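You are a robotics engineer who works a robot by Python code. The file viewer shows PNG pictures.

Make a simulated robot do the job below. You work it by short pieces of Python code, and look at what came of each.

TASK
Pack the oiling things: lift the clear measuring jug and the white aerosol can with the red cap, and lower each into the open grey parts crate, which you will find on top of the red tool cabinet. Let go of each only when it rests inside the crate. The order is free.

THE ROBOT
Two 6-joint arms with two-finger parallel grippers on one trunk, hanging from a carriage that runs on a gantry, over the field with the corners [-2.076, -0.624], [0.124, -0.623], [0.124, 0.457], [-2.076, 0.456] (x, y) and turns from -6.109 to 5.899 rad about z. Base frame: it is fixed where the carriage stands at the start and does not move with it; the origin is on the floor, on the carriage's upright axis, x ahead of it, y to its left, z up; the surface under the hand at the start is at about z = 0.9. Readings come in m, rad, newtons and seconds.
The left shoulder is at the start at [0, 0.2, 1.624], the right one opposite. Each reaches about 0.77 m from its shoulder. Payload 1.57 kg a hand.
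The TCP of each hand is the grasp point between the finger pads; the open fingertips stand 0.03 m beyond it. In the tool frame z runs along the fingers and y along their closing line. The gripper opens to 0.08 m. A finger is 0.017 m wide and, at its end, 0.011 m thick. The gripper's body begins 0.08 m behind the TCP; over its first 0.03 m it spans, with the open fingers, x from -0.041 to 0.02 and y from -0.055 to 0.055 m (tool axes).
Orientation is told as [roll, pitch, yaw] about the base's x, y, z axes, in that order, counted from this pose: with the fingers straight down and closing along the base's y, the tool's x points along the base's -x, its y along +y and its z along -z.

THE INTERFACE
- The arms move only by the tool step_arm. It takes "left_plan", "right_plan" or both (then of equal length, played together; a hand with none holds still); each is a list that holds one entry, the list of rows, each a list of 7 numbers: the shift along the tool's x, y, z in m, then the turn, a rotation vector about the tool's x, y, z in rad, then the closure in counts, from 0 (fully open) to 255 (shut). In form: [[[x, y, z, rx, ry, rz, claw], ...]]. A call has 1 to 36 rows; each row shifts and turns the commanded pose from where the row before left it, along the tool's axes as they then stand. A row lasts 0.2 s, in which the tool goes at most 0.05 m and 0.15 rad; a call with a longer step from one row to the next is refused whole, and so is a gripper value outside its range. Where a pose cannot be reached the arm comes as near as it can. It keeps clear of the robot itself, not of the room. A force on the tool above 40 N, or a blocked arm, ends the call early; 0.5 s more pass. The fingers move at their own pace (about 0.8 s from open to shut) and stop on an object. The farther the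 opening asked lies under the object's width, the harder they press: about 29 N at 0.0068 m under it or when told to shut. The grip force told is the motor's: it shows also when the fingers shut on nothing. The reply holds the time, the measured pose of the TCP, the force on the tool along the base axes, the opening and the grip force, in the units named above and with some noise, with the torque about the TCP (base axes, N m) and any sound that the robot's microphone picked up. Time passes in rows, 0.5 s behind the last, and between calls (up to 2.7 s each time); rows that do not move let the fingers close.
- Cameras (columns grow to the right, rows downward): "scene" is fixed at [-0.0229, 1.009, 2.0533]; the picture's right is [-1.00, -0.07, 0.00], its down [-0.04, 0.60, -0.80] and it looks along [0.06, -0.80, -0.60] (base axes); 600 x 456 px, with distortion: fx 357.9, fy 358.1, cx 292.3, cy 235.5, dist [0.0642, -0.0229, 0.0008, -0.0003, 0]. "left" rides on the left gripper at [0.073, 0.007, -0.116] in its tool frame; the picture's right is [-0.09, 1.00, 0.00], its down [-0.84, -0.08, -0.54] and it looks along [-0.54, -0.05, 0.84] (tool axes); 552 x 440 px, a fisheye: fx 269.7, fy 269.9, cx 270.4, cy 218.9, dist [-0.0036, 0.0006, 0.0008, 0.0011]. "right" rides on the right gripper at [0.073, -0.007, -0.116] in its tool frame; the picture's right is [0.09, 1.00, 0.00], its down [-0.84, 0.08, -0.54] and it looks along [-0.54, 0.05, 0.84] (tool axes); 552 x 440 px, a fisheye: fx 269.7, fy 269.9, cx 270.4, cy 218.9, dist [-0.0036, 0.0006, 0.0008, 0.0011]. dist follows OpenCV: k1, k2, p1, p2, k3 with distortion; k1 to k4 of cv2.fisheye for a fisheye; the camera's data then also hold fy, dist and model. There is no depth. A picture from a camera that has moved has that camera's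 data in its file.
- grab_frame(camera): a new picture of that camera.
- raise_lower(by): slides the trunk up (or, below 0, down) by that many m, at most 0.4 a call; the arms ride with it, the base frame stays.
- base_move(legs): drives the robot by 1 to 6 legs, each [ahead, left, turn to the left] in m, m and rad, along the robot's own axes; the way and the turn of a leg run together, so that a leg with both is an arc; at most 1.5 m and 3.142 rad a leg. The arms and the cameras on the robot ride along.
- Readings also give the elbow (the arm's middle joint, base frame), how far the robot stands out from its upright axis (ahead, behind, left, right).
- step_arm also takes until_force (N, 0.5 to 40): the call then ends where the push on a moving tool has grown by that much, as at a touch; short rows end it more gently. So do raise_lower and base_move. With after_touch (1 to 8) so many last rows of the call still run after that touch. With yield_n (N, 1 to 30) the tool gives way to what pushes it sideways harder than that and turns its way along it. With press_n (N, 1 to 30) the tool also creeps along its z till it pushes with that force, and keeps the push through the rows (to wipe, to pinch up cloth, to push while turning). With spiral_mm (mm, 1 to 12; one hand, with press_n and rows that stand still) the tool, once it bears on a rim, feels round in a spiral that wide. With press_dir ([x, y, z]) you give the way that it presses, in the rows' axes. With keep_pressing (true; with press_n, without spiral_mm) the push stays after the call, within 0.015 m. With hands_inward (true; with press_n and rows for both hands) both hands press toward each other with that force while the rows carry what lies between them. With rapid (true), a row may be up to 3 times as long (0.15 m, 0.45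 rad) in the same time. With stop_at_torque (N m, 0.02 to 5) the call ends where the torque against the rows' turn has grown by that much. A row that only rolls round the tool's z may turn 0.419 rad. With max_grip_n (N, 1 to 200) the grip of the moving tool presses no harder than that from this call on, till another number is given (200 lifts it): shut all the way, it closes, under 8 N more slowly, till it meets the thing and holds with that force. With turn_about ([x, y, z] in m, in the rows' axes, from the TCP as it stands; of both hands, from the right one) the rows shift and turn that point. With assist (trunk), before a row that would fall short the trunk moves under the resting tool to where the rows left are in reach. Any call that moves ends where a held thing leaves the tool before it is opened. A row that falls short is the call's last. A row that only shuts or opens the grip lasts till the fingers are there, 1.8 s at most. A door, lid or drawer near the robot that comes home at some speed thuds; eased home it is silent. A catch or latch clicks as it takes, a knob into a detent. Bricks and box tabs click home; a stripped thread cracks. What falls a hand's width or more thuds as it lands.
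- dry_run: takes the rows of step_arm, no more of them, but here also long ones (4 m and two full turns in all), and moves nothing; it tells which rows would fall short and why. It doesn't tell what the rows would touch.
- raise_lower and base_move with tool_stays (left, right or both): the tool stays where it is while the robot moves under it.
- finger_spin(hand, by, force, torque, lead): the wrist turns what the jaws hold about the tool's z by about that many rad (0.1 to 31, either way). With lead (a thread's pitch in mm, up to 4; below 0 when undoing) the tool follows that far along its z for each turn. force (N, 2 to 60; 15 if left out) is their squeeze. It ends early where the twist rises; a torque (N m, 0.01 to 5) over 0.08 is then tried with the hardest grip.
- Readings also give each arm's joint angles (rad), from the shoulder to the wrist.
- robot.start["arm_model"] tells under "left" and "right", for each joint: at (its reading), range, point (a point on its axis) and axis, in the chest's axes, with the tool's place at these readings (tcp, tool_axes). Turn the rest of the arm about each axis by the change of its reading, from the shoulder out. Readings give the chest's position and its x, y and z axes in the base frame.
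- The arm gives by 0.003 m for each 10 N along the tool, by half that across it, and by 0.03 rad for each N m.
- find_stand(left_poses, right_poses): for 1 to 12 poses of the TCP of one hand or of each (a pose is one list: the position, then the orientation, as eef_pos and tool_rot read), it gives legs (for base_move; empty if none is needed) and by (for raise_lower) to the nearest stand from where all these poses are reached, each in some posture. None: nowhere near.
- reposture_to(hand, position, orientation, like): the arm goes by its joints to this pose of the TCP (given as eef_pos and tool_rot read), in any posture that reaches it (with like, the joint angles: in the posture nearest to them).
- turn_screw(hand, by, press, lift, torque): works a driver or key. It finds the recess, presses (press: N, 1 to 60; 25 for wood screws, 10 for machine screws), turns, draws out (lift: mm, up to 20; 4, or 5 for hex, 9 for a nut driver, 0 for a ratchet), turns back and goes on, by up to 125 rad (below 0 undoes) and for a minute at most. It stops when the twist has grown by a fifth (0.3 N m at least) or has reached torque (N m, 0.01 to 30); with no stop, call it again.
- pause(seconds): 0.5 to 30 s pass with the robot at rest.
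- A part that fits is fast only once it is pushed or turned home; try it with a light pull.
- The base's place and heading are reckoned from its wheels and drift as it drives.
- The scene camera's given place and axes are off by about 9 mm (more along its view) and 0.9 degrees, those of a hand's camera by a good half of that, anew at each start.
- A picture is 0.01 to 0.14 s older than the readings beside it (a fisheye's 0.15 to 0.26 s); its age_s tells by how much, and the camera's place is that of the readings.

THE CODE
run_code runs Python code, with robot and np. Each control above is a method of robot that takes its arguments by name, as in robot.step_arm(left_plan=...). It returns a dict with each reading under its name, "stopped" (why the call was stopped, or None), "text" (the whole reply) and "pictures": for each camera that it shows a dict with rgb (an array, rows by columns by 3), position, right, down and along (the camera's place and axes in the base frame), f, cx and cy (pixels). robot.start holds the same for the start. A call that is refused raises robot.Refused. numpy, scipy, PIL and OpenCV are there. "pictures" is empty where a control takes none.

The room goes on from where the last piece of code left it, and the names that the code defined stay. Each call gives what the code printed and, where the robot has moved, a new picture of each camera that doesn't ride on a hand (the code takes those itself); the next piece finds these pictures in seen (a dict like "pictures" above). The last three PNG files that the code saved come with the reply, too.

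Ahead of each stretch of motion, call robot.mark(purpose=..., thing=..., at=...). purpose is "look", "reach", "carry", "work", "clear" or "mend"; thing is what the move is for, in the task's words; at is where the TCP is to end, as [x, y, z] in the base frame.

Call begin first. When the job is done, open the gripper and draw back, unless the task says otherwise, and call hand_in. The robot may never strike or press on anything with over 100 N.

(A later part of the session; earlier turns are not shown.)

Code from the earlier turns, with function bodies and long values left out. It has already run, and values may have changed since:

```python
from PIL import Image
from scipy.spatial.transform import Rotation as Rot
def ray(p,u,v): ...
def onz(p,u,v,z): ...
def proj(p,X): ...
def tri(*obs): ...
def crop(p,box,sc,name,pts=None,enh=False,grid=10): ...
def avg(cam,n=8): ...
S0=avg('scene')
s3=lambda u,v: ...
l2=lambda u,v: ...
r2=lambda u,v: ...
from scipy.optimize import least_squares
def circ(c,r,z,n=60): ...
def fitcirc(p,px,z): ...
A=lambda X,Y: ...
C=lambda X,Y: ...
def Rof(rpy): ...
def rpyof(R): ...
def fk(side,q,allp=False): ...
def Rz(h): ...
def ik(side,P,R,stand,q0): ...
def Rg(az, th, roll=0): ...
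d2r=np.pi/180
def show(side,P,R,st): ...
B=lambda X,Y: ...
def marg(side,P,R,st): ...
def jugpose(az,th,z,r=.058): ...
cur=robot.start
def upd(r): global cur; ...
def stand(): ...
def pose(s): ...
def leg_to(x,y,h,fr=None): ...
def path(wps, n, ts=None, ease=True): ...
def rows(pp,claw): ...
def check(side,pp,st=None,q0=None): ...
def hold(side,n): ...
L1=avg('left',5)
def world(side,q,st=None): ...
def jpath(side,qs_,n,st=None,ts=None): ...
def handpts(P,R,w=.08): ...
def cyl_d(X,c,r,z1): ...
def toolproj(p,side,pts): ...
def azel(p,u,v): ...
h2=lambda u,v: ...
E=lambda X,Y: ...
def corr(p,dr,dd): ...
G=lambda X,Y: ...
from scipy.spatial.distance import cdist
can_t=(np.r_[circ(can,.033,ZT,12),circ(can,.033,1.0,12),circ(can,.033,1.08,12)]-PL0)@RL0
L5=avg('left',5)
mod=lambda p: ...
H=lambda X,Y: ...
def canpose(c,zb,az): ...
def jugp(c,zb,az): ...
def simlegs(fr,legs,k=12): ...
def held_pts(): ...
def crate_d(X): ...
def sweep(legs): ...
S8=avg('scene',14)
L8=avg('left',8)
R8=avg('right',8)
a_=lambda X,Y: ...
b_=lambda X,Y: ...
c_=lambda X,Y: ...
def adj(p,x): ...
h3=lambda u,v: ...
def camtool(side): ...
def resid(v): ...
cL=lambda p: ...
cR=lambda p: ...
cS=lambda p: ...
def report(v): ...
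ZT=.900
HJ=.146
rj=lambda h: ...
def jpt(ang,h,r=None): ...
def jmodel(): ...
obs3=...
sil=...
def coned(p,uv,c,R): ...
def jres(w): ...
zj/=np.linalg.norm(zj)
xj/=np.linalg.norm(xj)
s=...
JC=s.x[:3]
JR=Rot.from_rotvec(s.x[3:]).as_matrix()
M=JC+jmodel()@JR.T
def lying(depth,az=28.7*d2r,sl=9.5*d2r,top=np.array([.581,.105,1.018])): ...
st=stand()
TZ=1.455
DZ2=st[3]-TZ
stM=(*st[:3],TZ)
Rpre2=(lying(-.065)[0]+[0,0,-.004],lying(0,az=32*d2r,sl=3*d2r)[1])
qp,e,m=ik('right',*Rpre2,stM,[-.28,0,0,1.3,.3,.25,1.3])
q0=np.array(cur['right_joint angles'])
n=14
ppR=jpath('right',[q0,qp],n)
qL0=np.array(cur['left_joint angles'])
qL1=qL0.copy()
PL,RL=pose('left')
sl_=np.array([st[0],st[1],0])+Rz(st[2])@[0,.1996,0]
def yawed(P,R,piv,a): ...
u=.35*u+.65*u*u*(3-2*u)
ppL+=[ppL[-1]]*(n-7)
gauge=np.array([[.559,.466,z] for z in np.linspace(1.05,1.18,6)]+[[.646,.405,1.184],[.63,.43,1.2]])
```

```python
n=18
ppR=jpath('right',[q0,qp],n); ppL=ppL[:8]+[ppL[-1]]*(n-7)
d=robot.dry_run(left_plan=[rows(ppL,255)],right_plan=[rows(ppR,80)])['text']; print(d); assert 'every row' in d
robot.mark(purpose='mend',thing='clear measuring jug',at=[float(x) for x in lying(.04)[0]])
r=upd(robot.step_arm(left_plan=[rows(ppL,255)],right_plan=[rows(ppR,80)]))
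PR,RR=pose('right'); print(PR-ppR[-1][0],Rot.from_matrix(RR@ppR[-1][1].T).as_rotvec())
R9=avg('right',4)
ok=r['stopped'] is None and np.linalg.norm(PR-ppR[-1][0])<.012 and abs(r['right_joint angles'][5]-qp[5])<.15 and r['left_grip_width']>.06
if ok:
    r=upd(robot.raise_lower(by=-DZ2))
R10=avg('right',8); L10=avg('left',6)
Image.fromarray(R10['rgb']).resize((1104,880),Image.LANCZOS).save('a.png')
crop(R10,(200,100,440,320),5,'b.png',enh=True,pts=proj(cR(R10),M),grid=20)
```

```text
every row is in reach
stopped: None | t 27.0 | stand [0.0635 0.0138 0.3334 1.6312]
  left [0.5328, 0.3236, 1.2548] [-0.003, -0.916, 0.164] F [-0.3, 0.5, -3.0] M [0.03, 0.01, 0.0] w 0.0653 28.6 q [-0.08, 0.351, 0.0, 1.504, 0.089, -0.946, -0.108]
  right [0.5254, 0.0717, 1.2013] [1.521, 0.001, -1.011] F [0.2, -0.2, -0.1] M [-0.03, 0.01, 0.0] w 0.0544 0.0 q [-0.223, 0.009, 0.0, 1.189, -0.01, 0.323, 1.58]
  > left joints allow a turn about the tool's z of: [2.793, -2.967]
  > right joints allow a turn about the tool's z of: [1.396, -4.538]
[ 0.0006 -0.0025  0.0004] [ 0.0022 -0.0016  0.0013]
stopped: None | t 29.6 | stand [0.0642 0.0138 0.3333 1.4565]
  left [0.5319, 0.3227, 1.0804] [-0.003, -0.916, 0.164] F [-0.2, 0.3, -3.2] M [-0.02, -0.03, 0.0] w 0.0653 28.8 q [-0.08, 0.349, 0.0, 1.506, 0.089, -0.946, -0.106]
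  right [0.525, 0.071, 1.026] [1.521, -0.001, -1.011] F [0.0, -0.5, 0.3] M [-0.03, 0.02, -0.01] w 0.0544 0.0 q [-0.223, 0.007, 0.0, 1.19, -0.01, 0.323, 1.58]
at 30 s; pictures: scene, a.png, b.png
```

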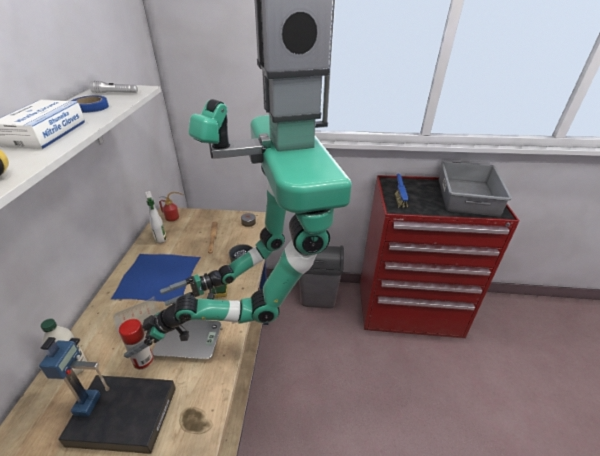

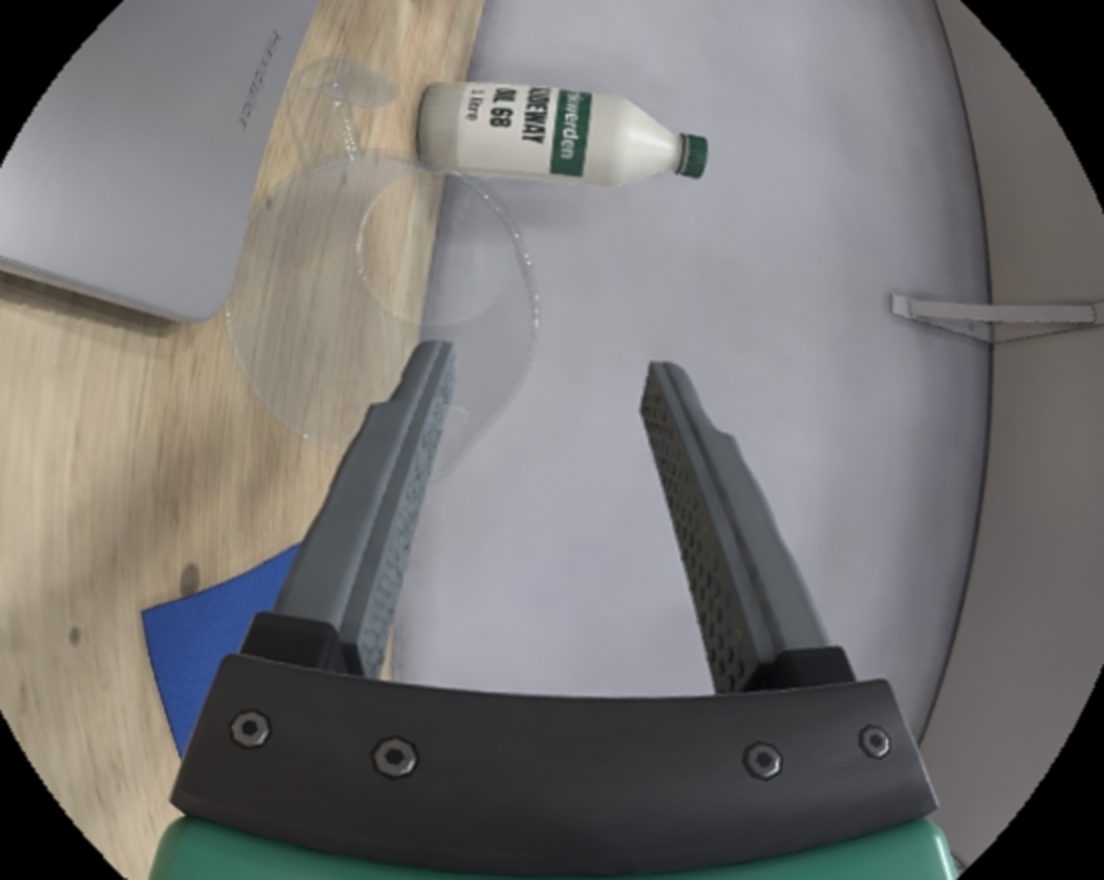

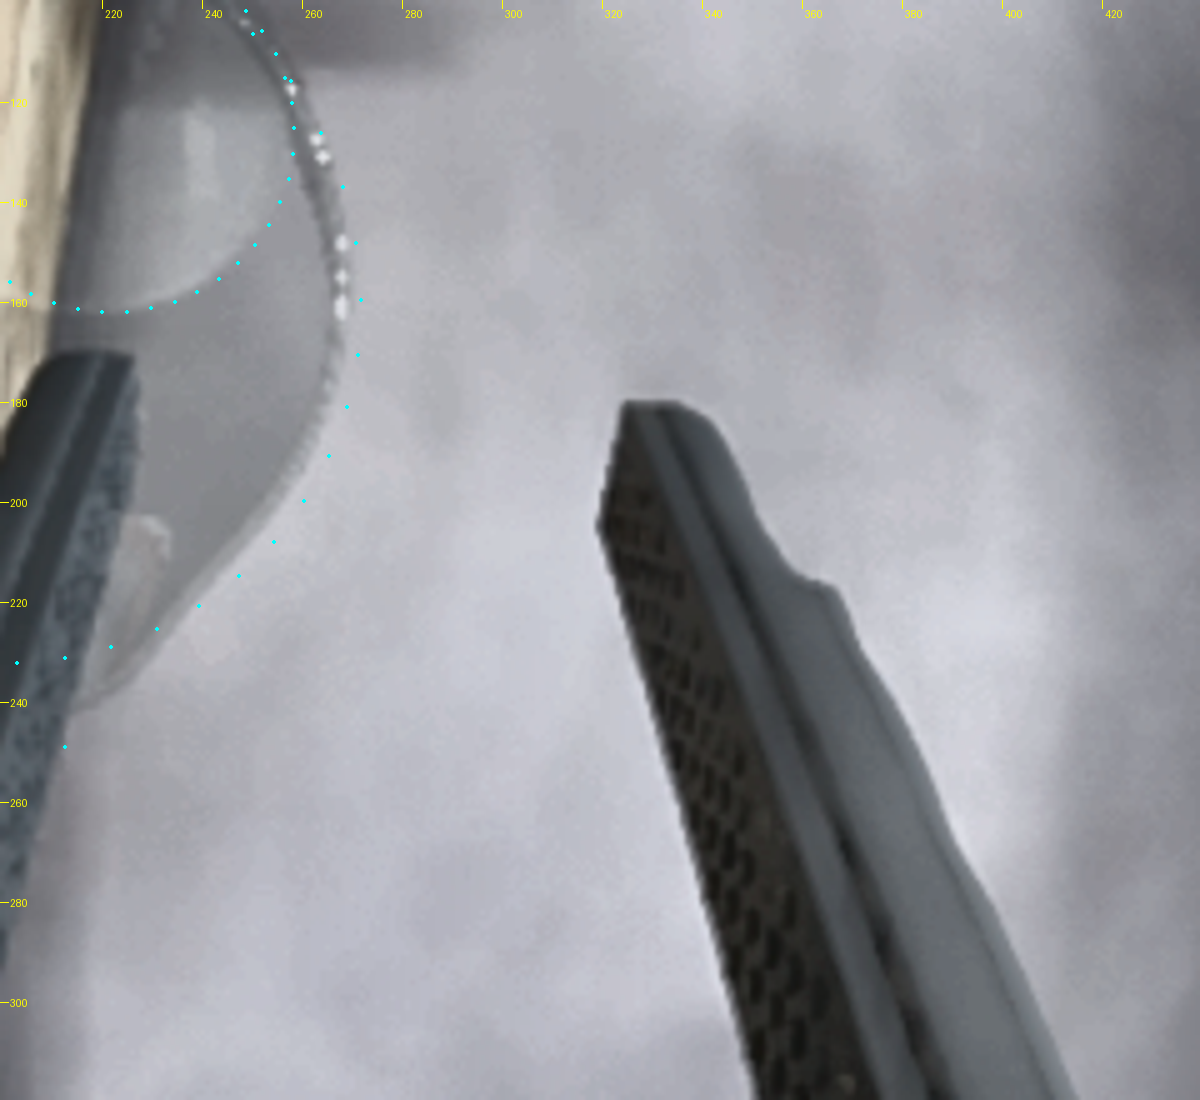

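```python
crop(R10,(100,15,290,255),5,'a.png',enh=True,pts=proj(cR(R10),M),grid=20)
rimpx=[h2(*q) for q in ((227,315),(243,385),(305,437),(240,235),(290,180),(352,158),(450,176),(487,194),(515,234),(535,300),(531,355))]
botpx=[h2(*q) for q in ((358,252),(375,197),(385,303),(440,324),(485,311))]
def ringd(p,uv,c,R,h):
    o,d=ray(p,*uv); o=R.T@(o-c); d=R.T@d; X=o+d*(h-o[2])/d[2]; return np.hypot(X[0],X[1])
def jres2(w):
    c=w[:3]; R=Rot.from_rotvec(w[3:6]).as_matrix()
    r=list(jres(w[:6])*.5)
    r+=[(ringd(cR(R10),uv,c,R,HJ)-w[6])/.001 for uv in rimpx]+[(ringd(cR(R10),uv,c,R,.004)-w[7])/.001 for uv in botpx]+[(w[6]-.057)/.002,(w[7]-.044)/.002]
    return np.array(r)
s=least_squares(jres2,np.r_[JC,Rot.from_matrix(JR).as_rotvec(),.057,.044],diff_step=1e-3,x_scale=.01)
JC=s.x[:3]; JR=Rot.from_rotvec(s.x[3:6]).as_matrix(); print(s.fun.round(1),s.x[6:]); print(JC,JR,'mouth',JC+JR@[0,0,HJ],'axis az',np.degrees(np.arctan2(-JR[1,2],-JR[0,2])),'slope',np.degrees(np.arcsin(JR[2,2])))
M=JC+jmodel()@JR.T
crop(R10,(100,15,290,255),5,'b.png',enh=True,pts=proj(cR(R10),M),grid=20)
```

```text
[-0.1  0.  -1.3 -0.  -0.1 -1.2 -0.  -0.3 -1.2  2.   1.2  0.7 -0.6 -0.8
 -0.6  1.6  0.5  0.4  0.3  1.7  1.9  0.5  0.7  1.  -0.5  0.5  0.3  1.1
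  0.2 -0.5  2.7 -1.6  0.4 -0.1 -0.7 -0.5  1.7  0.5 -0.6 -0.9  0.6  1.
 -0.7 -0.5  0.6  0.8  2. ] [0.0587 0.048 ]
[0.7017 0.1745 0.949 ] [[-0.4942  0.0272 -0.8689]
 [ 0.8526 -0.1804 -0.4905]
 [-0.1701 -0.9832  0.0659]] mouth [0.5748 0.1028 0.9586] axis az 29.44319738774877 slope 3.7801663338925717
at 30 s; pictures: a.png, b.png
```

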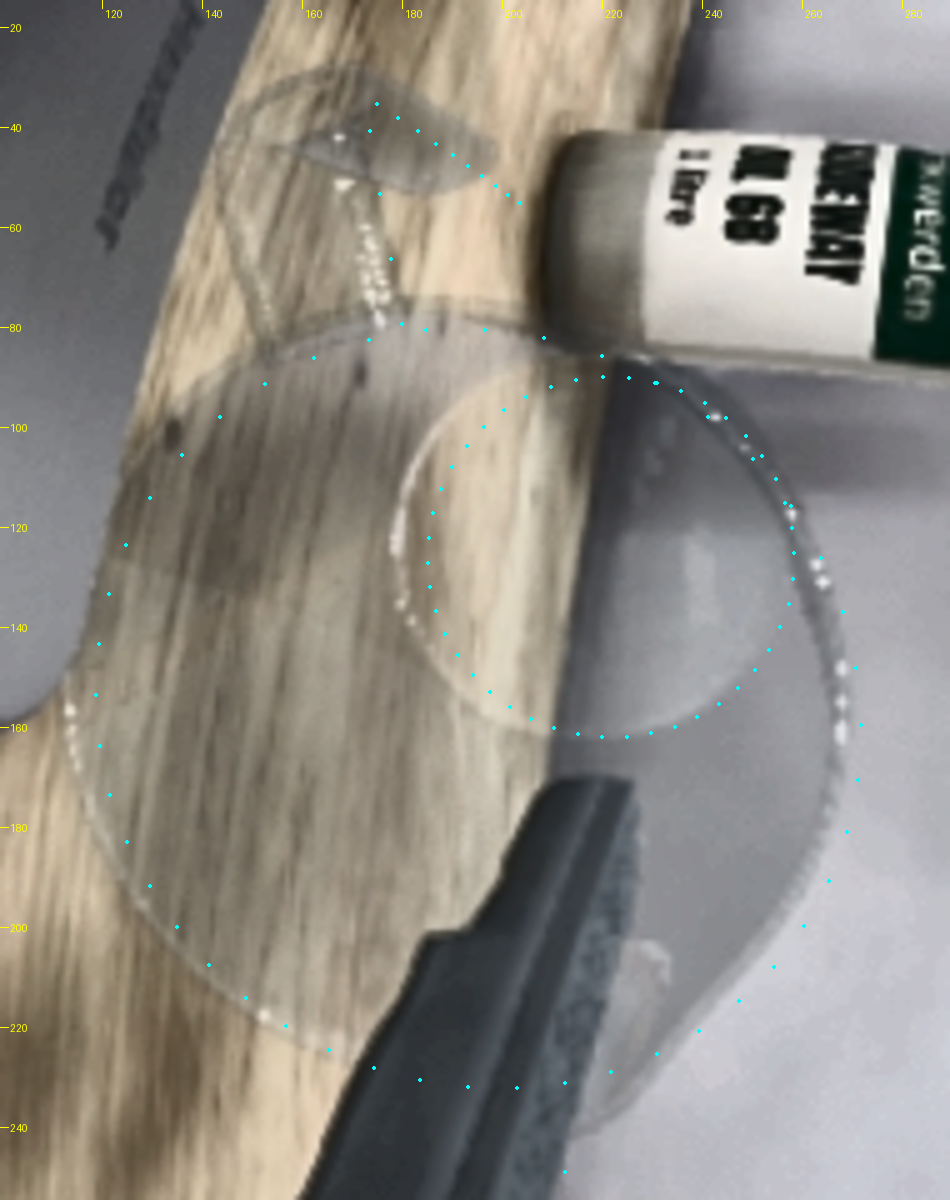

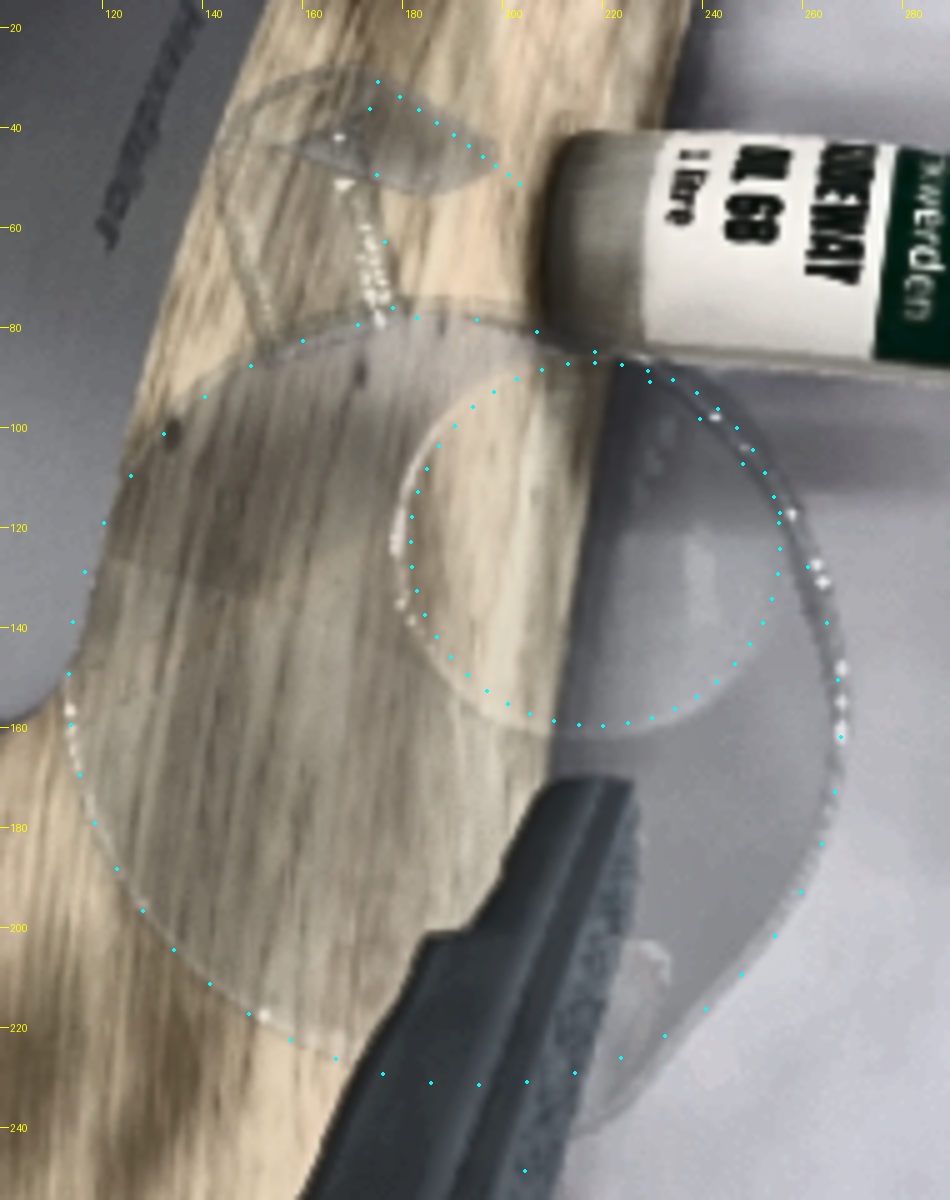

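```python
top=np.array([.5785,.105,1.0175]); kw=dict(az=29.4*d2r,sl=8.2*d2r,top=top)
G2=lying(.045,**kw); m2=(lying(-.02,**kw)[0],lying(0,az=30.3*d2r,sl=6.5*d2r)[1])
pp=path([pose('right'),m2,G2],9)
check('right',pp)
rw=rows(pp,80)+[[0,0,0,0,0,0,255]]
d=robot.dry_run(right_plan=[rw])['text']; print(d); assert 'every row' in d
robot.mark(purpose='mend',thing='clear measuring jug',at=[float(x) for x in G2[0]])
r=upd(robot.step_arm(right_plan=[rw]))
R11=avg('right',6)
Image.fromarray(R11['rgb']).resize((1104,880),Image.LANCZOS).save('a.png')
crop(R11,(20,0,340,400),3,'b.png',enh=True,pts=proj(cR(R11),M),grid=20)
```

```text
right max err 0.0002 margins [0.95 0.94 0.91 0.87 0.8  0.71 0.6  0.46 0.29 0.  ] step 0.016 0.021 q end [-0.25  0.59  0.    0.25  0.12  0.58  1.48]
every row is in reach
stopped: None | t 32.8 | stand [0.0631 0.0122 0.3333 1.4553]
  left [0.5326, 0.3229, 1.0782] [-0.003, -0.916, 0.164] F [-0.2, -0.5, -3.0] M [0.01, -0.03, -0.01] w 0.0653 29.1 q [-0.079, 0.351, 0.0, 1.504, 0.091, -0.944, -0.108]
  right [0.6173, 0.127, 1.0115] [1.43, -0.003, -1.058] F [0.3, -1.1, 1.7] M [-0.01, -0.18, -0.08] w 0.0037 29.3 q [-0.25, 0.585, 0.0, 0.281, 0.133, 0.567, 1.466]
  > right joints allow a turn about the tool's z of: [1.396, -4.363]
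at 33 s; pictures: scene, a.png, b.png
```

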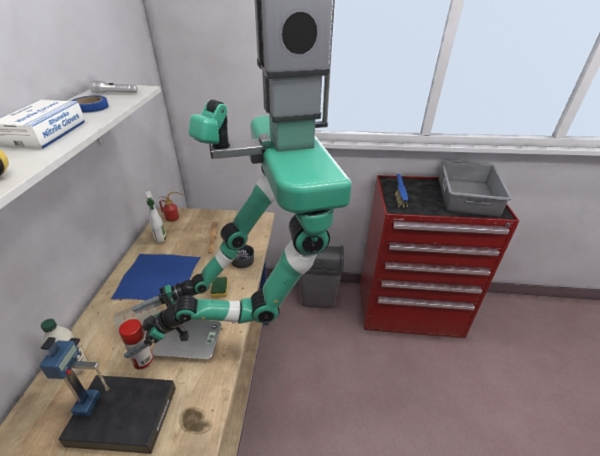

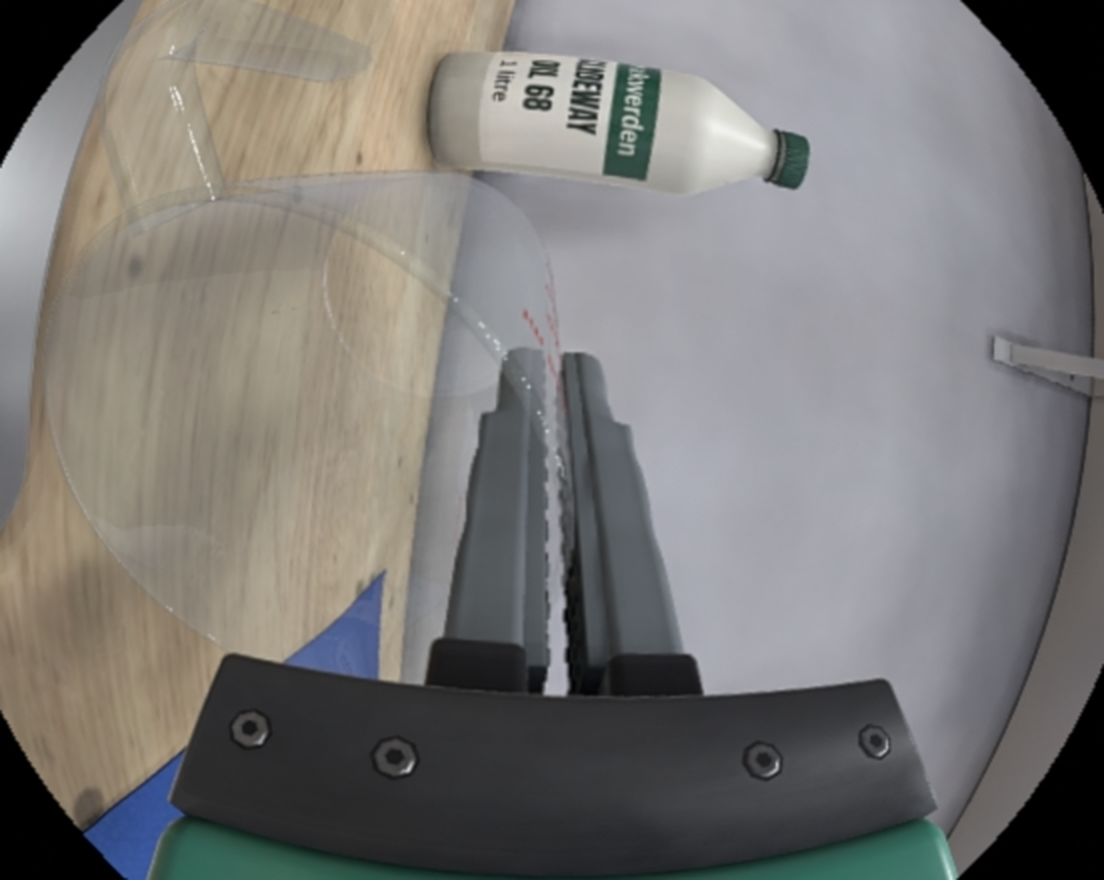

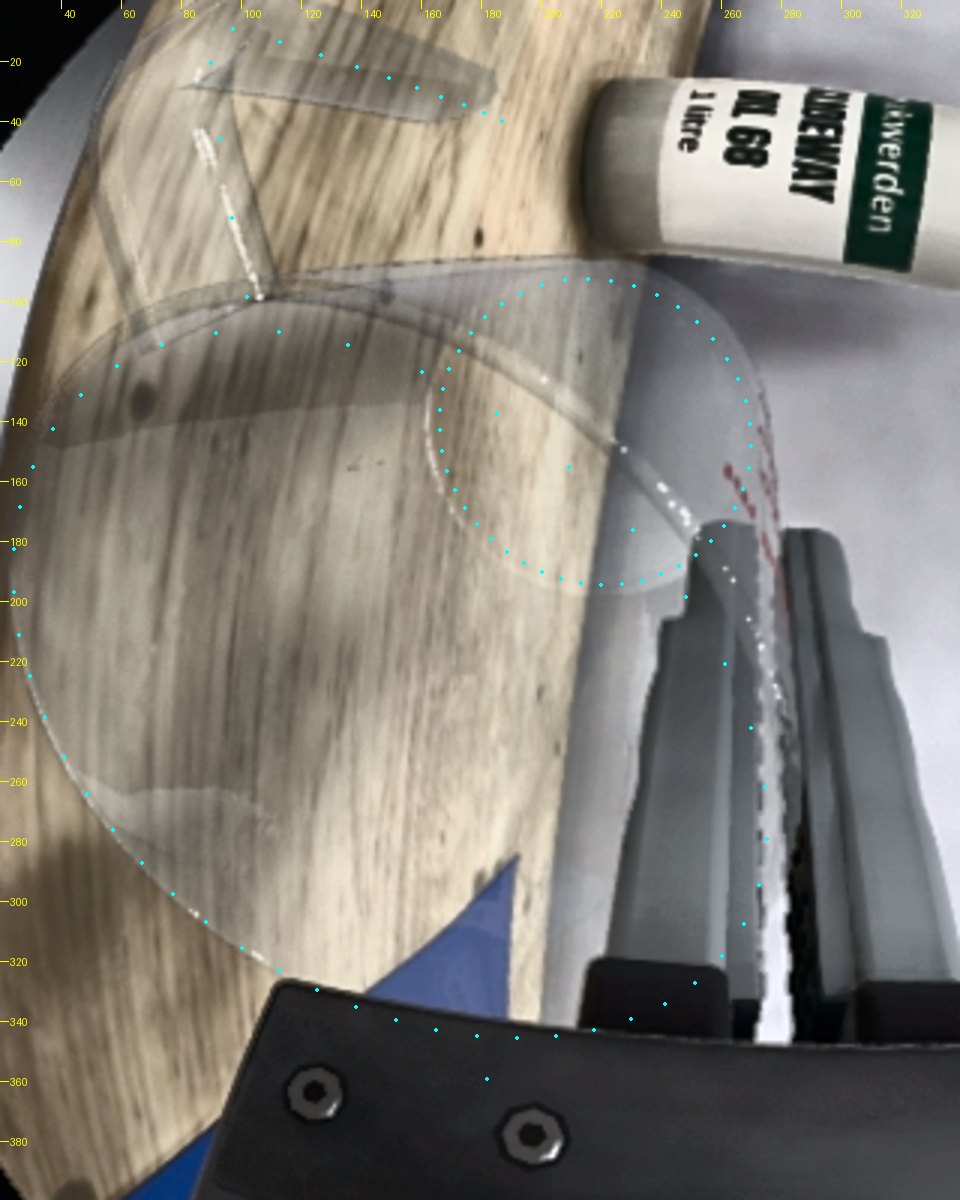

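```python
PRg,RRg=pose('right')
robot.mark(purpose='mend',thing='clear measuring jug',at=[float(PRg[0]),float(PRg[1]),float(PRg[2]+.178)])
r=upd(robot.raise_lower(by=.178))
R12=avg('right',6)
Image.fromarray(R12['rgb']).resize((1104,880),Image.LANCZOS).save('a.png')
# the jug's pose in the tool frame, refitted from this picture later
jugC_t=RRg.T@(JC-PRg); jugR_t=RRg.T@JR
rj=lambda h:.048+(.0587-.048)*h/HJ
def jmodel():
    a=np.arange(0,360,15)
    return np.array([jpt(x,HJ) for x in a]+[jpt(x,.002) for x in a]+[jpt(x,.07) for x in a]+[jpt(174,HJ,.076)]+[jpt(-6+da,h,.094+.008*(h-.035)/.09) for h in np.linspace(.035,.13,6) for da in(-6,6)])
jug_t=jugC_t+jmodel()@jugR_t.T
print(jugC_t,jugR_t)
PR,RR=pose('right')
crop(R12,(20,0,340,400),3,'b.png',enh=True,pts=proj(cR(R12),PR+jug_t@RR.T),grid=20)
# crate with the calibrated scene camera
print('cab bottom',onz(cS(S0),*h3(1094,988),0),onz(cS(S0),*h3(1397,1012),0),'wall',onz(cS(S0),*h3(850,842),0),onz(cS(S0),*h3(1700,897),0))
for z in (.93,.95,.97): print(z,onz(cS(S0),385,213.5,z),onz(cS(S0),518.5,220,z),onz(cS(S0),377,175,z))
for z in (1.05,1.07,1.09): print(z,[onz(cS(S0),*B(*q),z)[:2] for q in ((678,388),(1170,432),(1032,160),(615,125))])
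```

```text
stopped: None | t 35.7 | stand [0.0636 0.0135 0.3334 1.6346]
  left [0.5329, 0.3238, 1.2575] [-0.003, -0.916, 0.164] F [0.7, -0.4, -3.2] M [0.03, -0.05, 0.01] w 0.0653 28.8 q [-0.079, 0.351, 0.0, 1.503, 0.091, -0.942, -0.108]
  right [0.6173, 0.1278, 1.189] [1.421, -0.001, -1.058] F [-0.3, 0.8, -2.3] M [0.0, 0.04, -0.06] w 0.0037 28.9 q [-0.248, 0.586, 0.0, 0.279, 0.127, 0.56, 1.471]
[ 0.0001 -0.0483  0.1046] [[ 0.9859 -0.1676 -0.0013]
 [-0.1672 -0.9831 -0.0748]
 [ 0.0113  0.0739 -0.9972]]
cab bottom [-0.3929 -0.6541  0.    ] [-1.0691 -0.6516  0.    ] wall [ 0.2253 -1.0864  0.    ] [-1.9174 -1.0836  0.    ]
0.93 [-0.4015 -0.7159  0.93  ] [-1.1002 -0.7085  0.93  ] [-0.4047 -1.1767  0.93  ]
0.95 [-0.3947 -0.6851  0.95  ] [-1.0808 -0.6779  0.95  ] [-0.3979 -1.1377  0.95  ]
0.97 [-0.3879 -0.6544  0.97  ] [-1.0615 -0.6473  0.97  ] [-0.391  -1.0987  0.97  ]
1.05 [array([-0.7274, -0.7611]), array([-1.0257, -0.7263]), array([-1.079 , -1.1298]), array([-0.784 , -1.1726])]
1.07 [array([-0.7133, -0.7257]), array([-1.0056, -0.6916]), array([-1.0578, -1.087 ]), array([-0.7687, -1.129 ])]
1.09 [array([-0.6991, -0.6903]), array([-0.9854, -0.657 ]), array([-1.0365, -1.0442]), array([-0.7534, -1.0853])]
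at 36 s; pictures: scene, a.png, b.png
```

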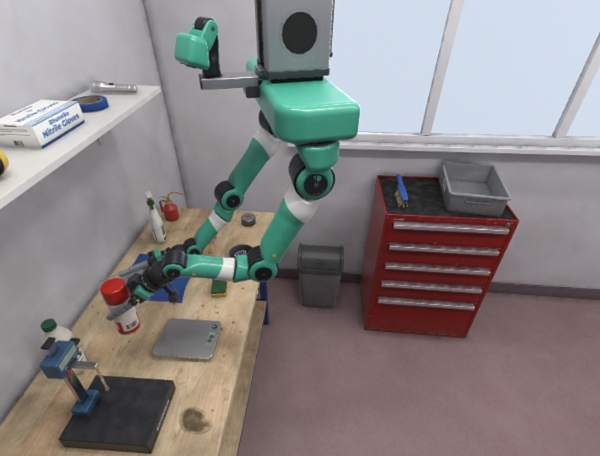

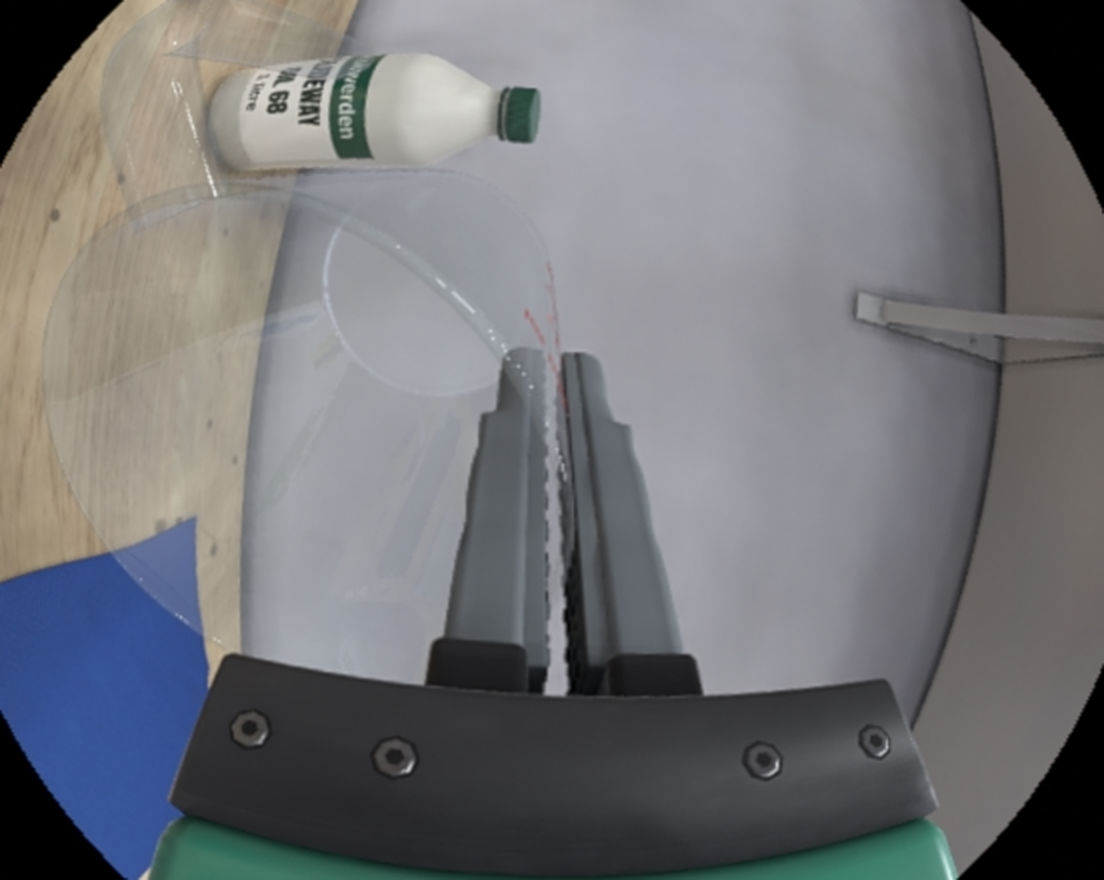

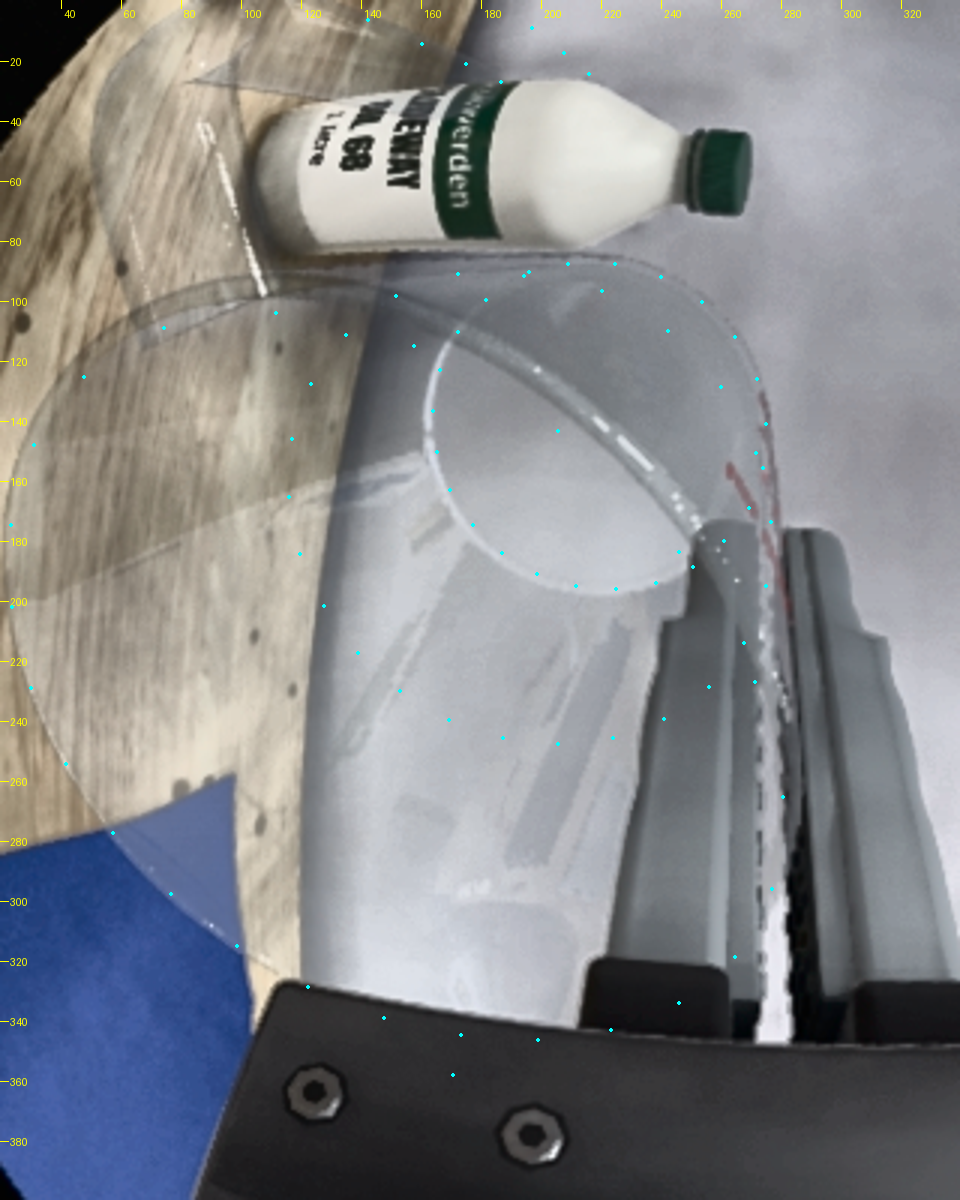

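```python
def jmodel():
    a=np.arange(0,360,15)
    return np.array([jpt(x,HJ) for x in a]+[jpt(x,.002) for x in a]+[jpt(x,.07) for x in a]+[jpt(185,HJ,.076)]+[jpt(6+da,h,.096+.008*(h-.035)/.09) for h in np.linspace(.04,.13,6) for da in(-6,6)])
jug_t=jugC_t+jmodel()@jugR_t.T
CC=np.array([-.87,-.87]); hu=-1.69; U=np.array([np.cos(hu),np.sin(hu)]); V=np.array([-U[1],U[0]])
cplace=CC+.075*U
mid=(-.27,.13,-.82); pau=(-.58,.16,-1.95)
legs=[leg_to(*mid),leg_to(*pau,fr=mid)]; print(legs); sweep(legs)
```

```text
[[-0.3736952921609954, 0.03581859565346643, -1.155], [-0.0915430616711372, -0.3156507675814794, -1.13]]
[0.06 0.01 0.33] xmax 0.72 ymin 0.02 crate L 1.43 R 1.38 bottle 0.096 spray 0.46
[0.   0.   0.14] xmax 0.67 ymin -0.08 crate L 1.36 R 1.28 bottle 0.195 spray 0.39
[-0.06  0.01 -0.05] xmax 0.60 ymin -0.17 crate L 1.30 R 1.17 bottle 0.262 spray 0.31
[-0.12  0.02 -0.24] xmax 0.50 ymin -0.25 crate L 1.22 R 1.05 bottle 0.352 spray 0.30
[-0.18  0.05 -0.44] xmax 0.43 ymin -0.32 crate L 1.14 R 0.94 bottle 0.456 spray 0.37
[-0.23  0.09 -0.63] xmax 0.35 ymin -0.39 crate L 1.06 R 0.83 bottle 0.562 spray 0.46
[-0.27  0.13 -0.82] xmax 0.26 ymin -0.42 crate L 0.97 R 0.73 bottle 0.661 spray 0.54
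[-0.32  0.11 -1.01] xmax 0.14 ymin -0.50 crate L 0.83 R 0.59 bottle 0.797 spray 0.61
[-0.38  0.1  -1.2 ] xmax 0.01 ymin -0.55 crate L 0.67 R 0.44 bottle 0.929 spray 0.73
[-0.43  0.1  -1.39] xmax -0.14 ymin -0.57 crate L 0.51 R 0.31 bottle 1.054 spray 0.87
[-0.48  0.11 -1.57] xmax -0.27 ymin -0.55 crate L 0.37 R 0.17 bottle 1.176 spray 1.01
[-0.53  0.13 -1.76] xmax -0.40 ymin -0.50 crate L 0.28 R 0.17 bottle 1.292 spray 1.14
[-0.58  0.16 -1.95] xmax -0.54 ymin -0.45 crate L 0.24 R 0.23 bottle 1.400 spray 1.28
at 36 s; pictures: none, as the robot has not moved
```

```python
mid=(-.27,.08,-.82); pau=(-.60,.10,-1.95)
legs=[leg_to(*mid),leg_to(*pau,fr=mid)]
robot.mark(purpose='carry',thing='white aerosol can and clear measuring jug, to the grey parts crate',at=[float(cplace[0]),float(cplace[1]),1.25])
r=upd(robot.base_move(legs=legs))
L13=avg('left',5); R13=avg('right',5); S13=avg('scene',5)
Image.fromarray(L13['rgb']).resize((1104,880),Image.LANCZOS).save('a.png')
Image.fromarray(R13['rgb']).resize((1104,880),Image.LANCZOS).save('b.png')
```

```text
stopped: None | t 42.0 | stand [-0.6012  0.1244 -2.0122  1.6337]
  left [-0.7087, -0.4287, 1.2576] [-0.002, -0.915, -2.181] F [0.3, 0.7, -2.5] M [0.0, 0.01, 0.0] w 0.0653 28.8 q [-0.079, 0.351, 0.0, 1.504, 0.091, -0.944, -0.108]
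  right [-0.9052, -0.3519, 1.189] [1.423, -0.002, 2.878] F [-0.5, 0.0, -1.9] M [0.02, -0.01, 0.02] w 0.0037 29.7 q [-0.25, 0.585, 0.0, 0.284, 0.129, 0.559, 1.47]
  > cut short: leg 1
at 42 s; pictures: scene, a.png, b.png
```

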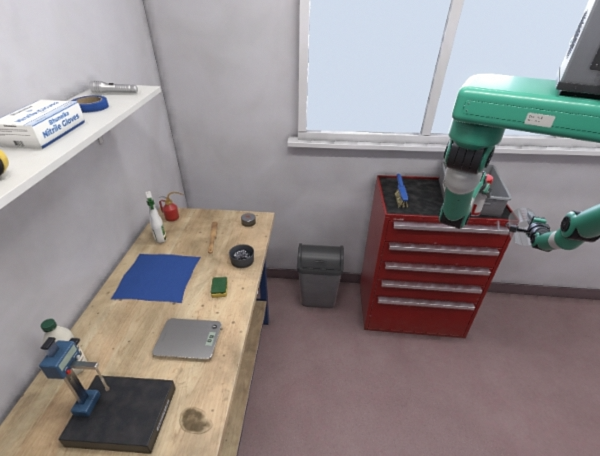

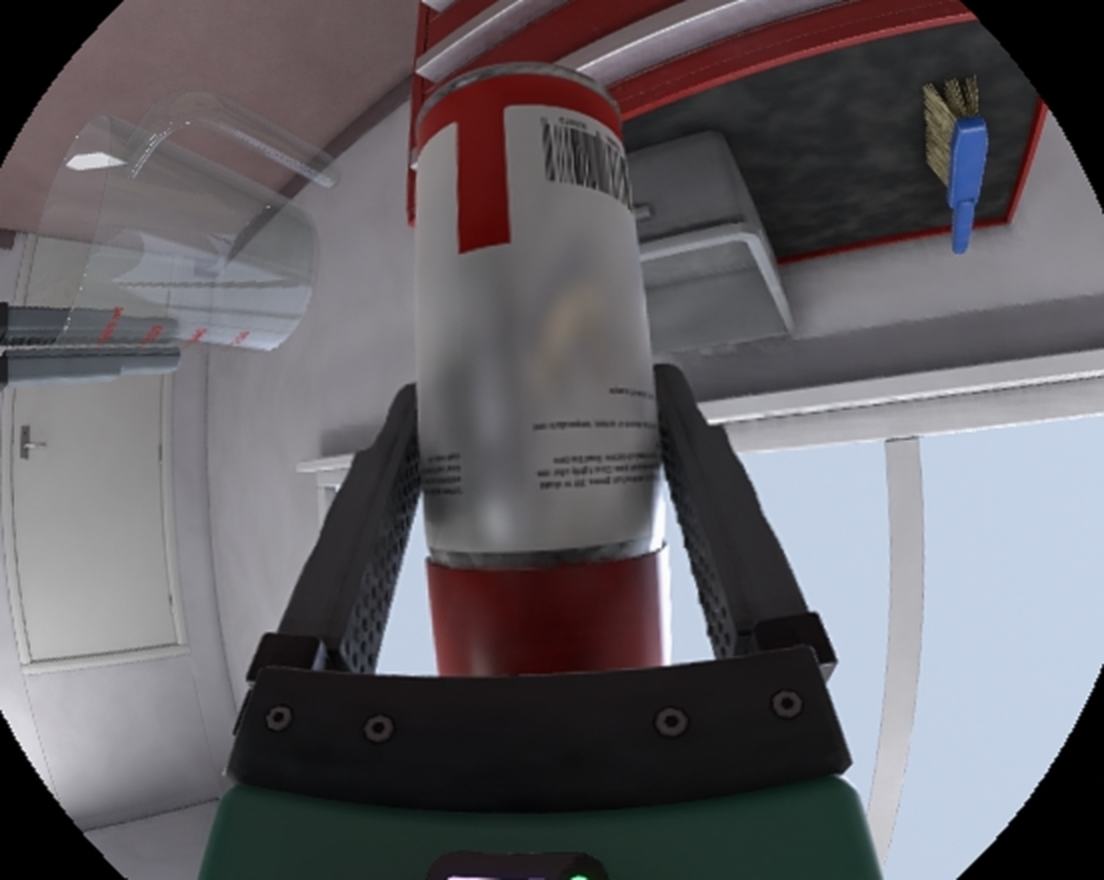

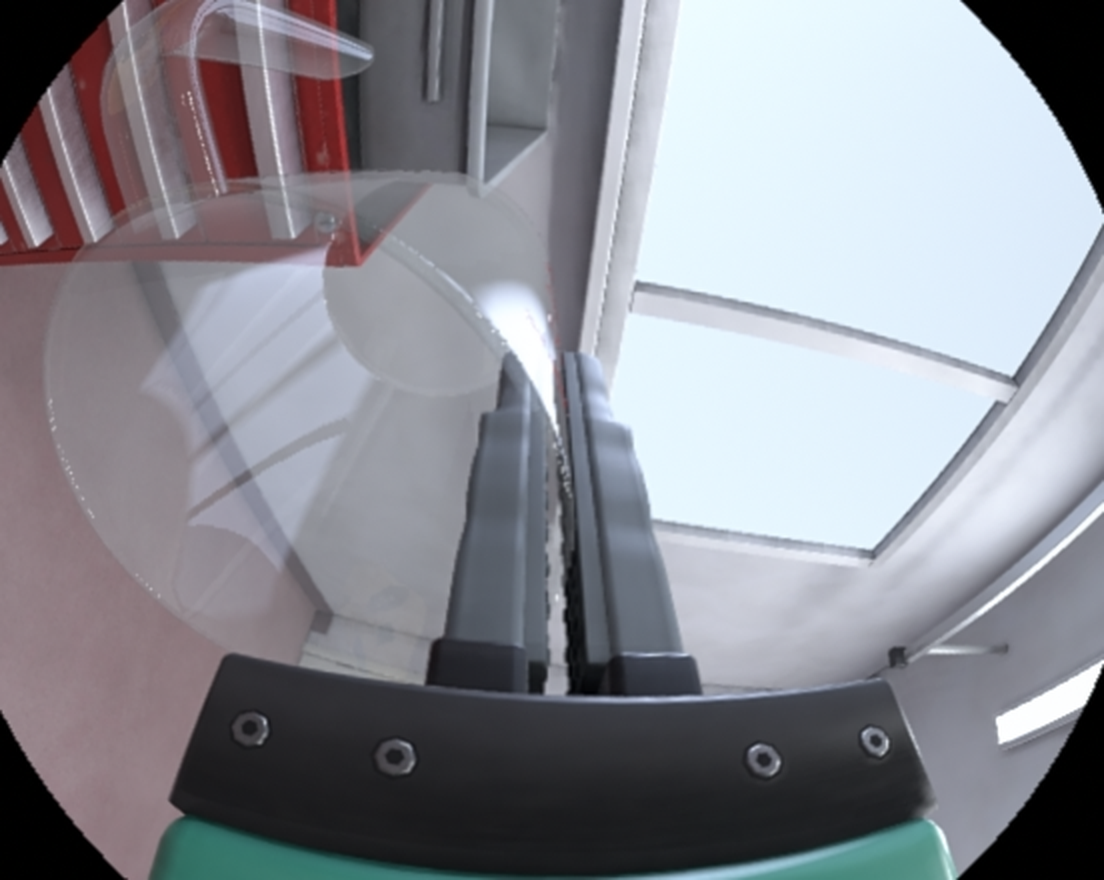

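```python
crop(L13,(305,50,425,210),7,'a.png',enh=True)
crop(R13,(160,0,320,150),7,'b.png',enh=True)
print(cur['robot x, y, heading'])
print('rim FL',tri((cL(L13),*h2(755,229)),(cS(S0),*B(682,386))))
print('rim BL',tri((cL(L13),*h2(793,333)),(cS(S0),*B(615,125))))
print('foot FL',tri((cL(L13),*h2(720,132)),(cS(S0),*B(655,522))))
print('cab BL',tri((cL(L13),*h2(1010,222)),(cS(S0),377,175)))
print('brush end',tri((cL(L13),*h2(960,252)),(cS(S0),*B(268,232))))
print('rim FR',tri((cR(R13),*h2(481,193)),(cS(S0),*B(1168,430))))
print('rim BR',tri((cR(R13),*h2(546,129)),(cS(S0),*B(1022,170))))
print('cab FR',tri((cR(R13),*h2(360,264)),(cS(S0),518.5,220)))
print('lock',tri((cR(R13),*h2(326,222)),(cS(S0),*B(1143,637))))
```

```text
[-0.5995, 0.1273, -2.015]
rim FL (array([-0.6906, -0.6639,  1.1068]), [0.00023040464805383816, 0.0002304046480540933])
rim BL (array([-0.7567, -1.1018,  1.0804]), [0.0032184957842194676, 0.0032184957842193635])
foot FL (array([-0.7101, -0.697 ,  0.9893]), [0.005613183008181657, 0.005613183008181494])
cab BL (array([-0.3899, -1.0917,  0.9746]), [0.0009446810392503511, 0.0009446810392503974])
brush end (array([-0.4961, -1.0004,  1.0366]), [0.001466162865479376, 0.0014661628654798193])
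rim FR (array([-0.9828, -0.6619,  1.0873]), [0.0038864515361464866, 0.0038864515361465386])
rim BR (array([-1.0269, -1.0414,  1.081 ]), [0.004524973914308323, 0.004524973914308192])
cab FR (array([-1.0233, -0.5962,  1.0039]), [0.005151054188755347, 0.005151054188755416])
lock (array([-0.9523, -0.5393,  1.015 ]), [0.0011534599148287211, 0.0011534599148283608])
at 42 s; pictures: a.png, b.png
```

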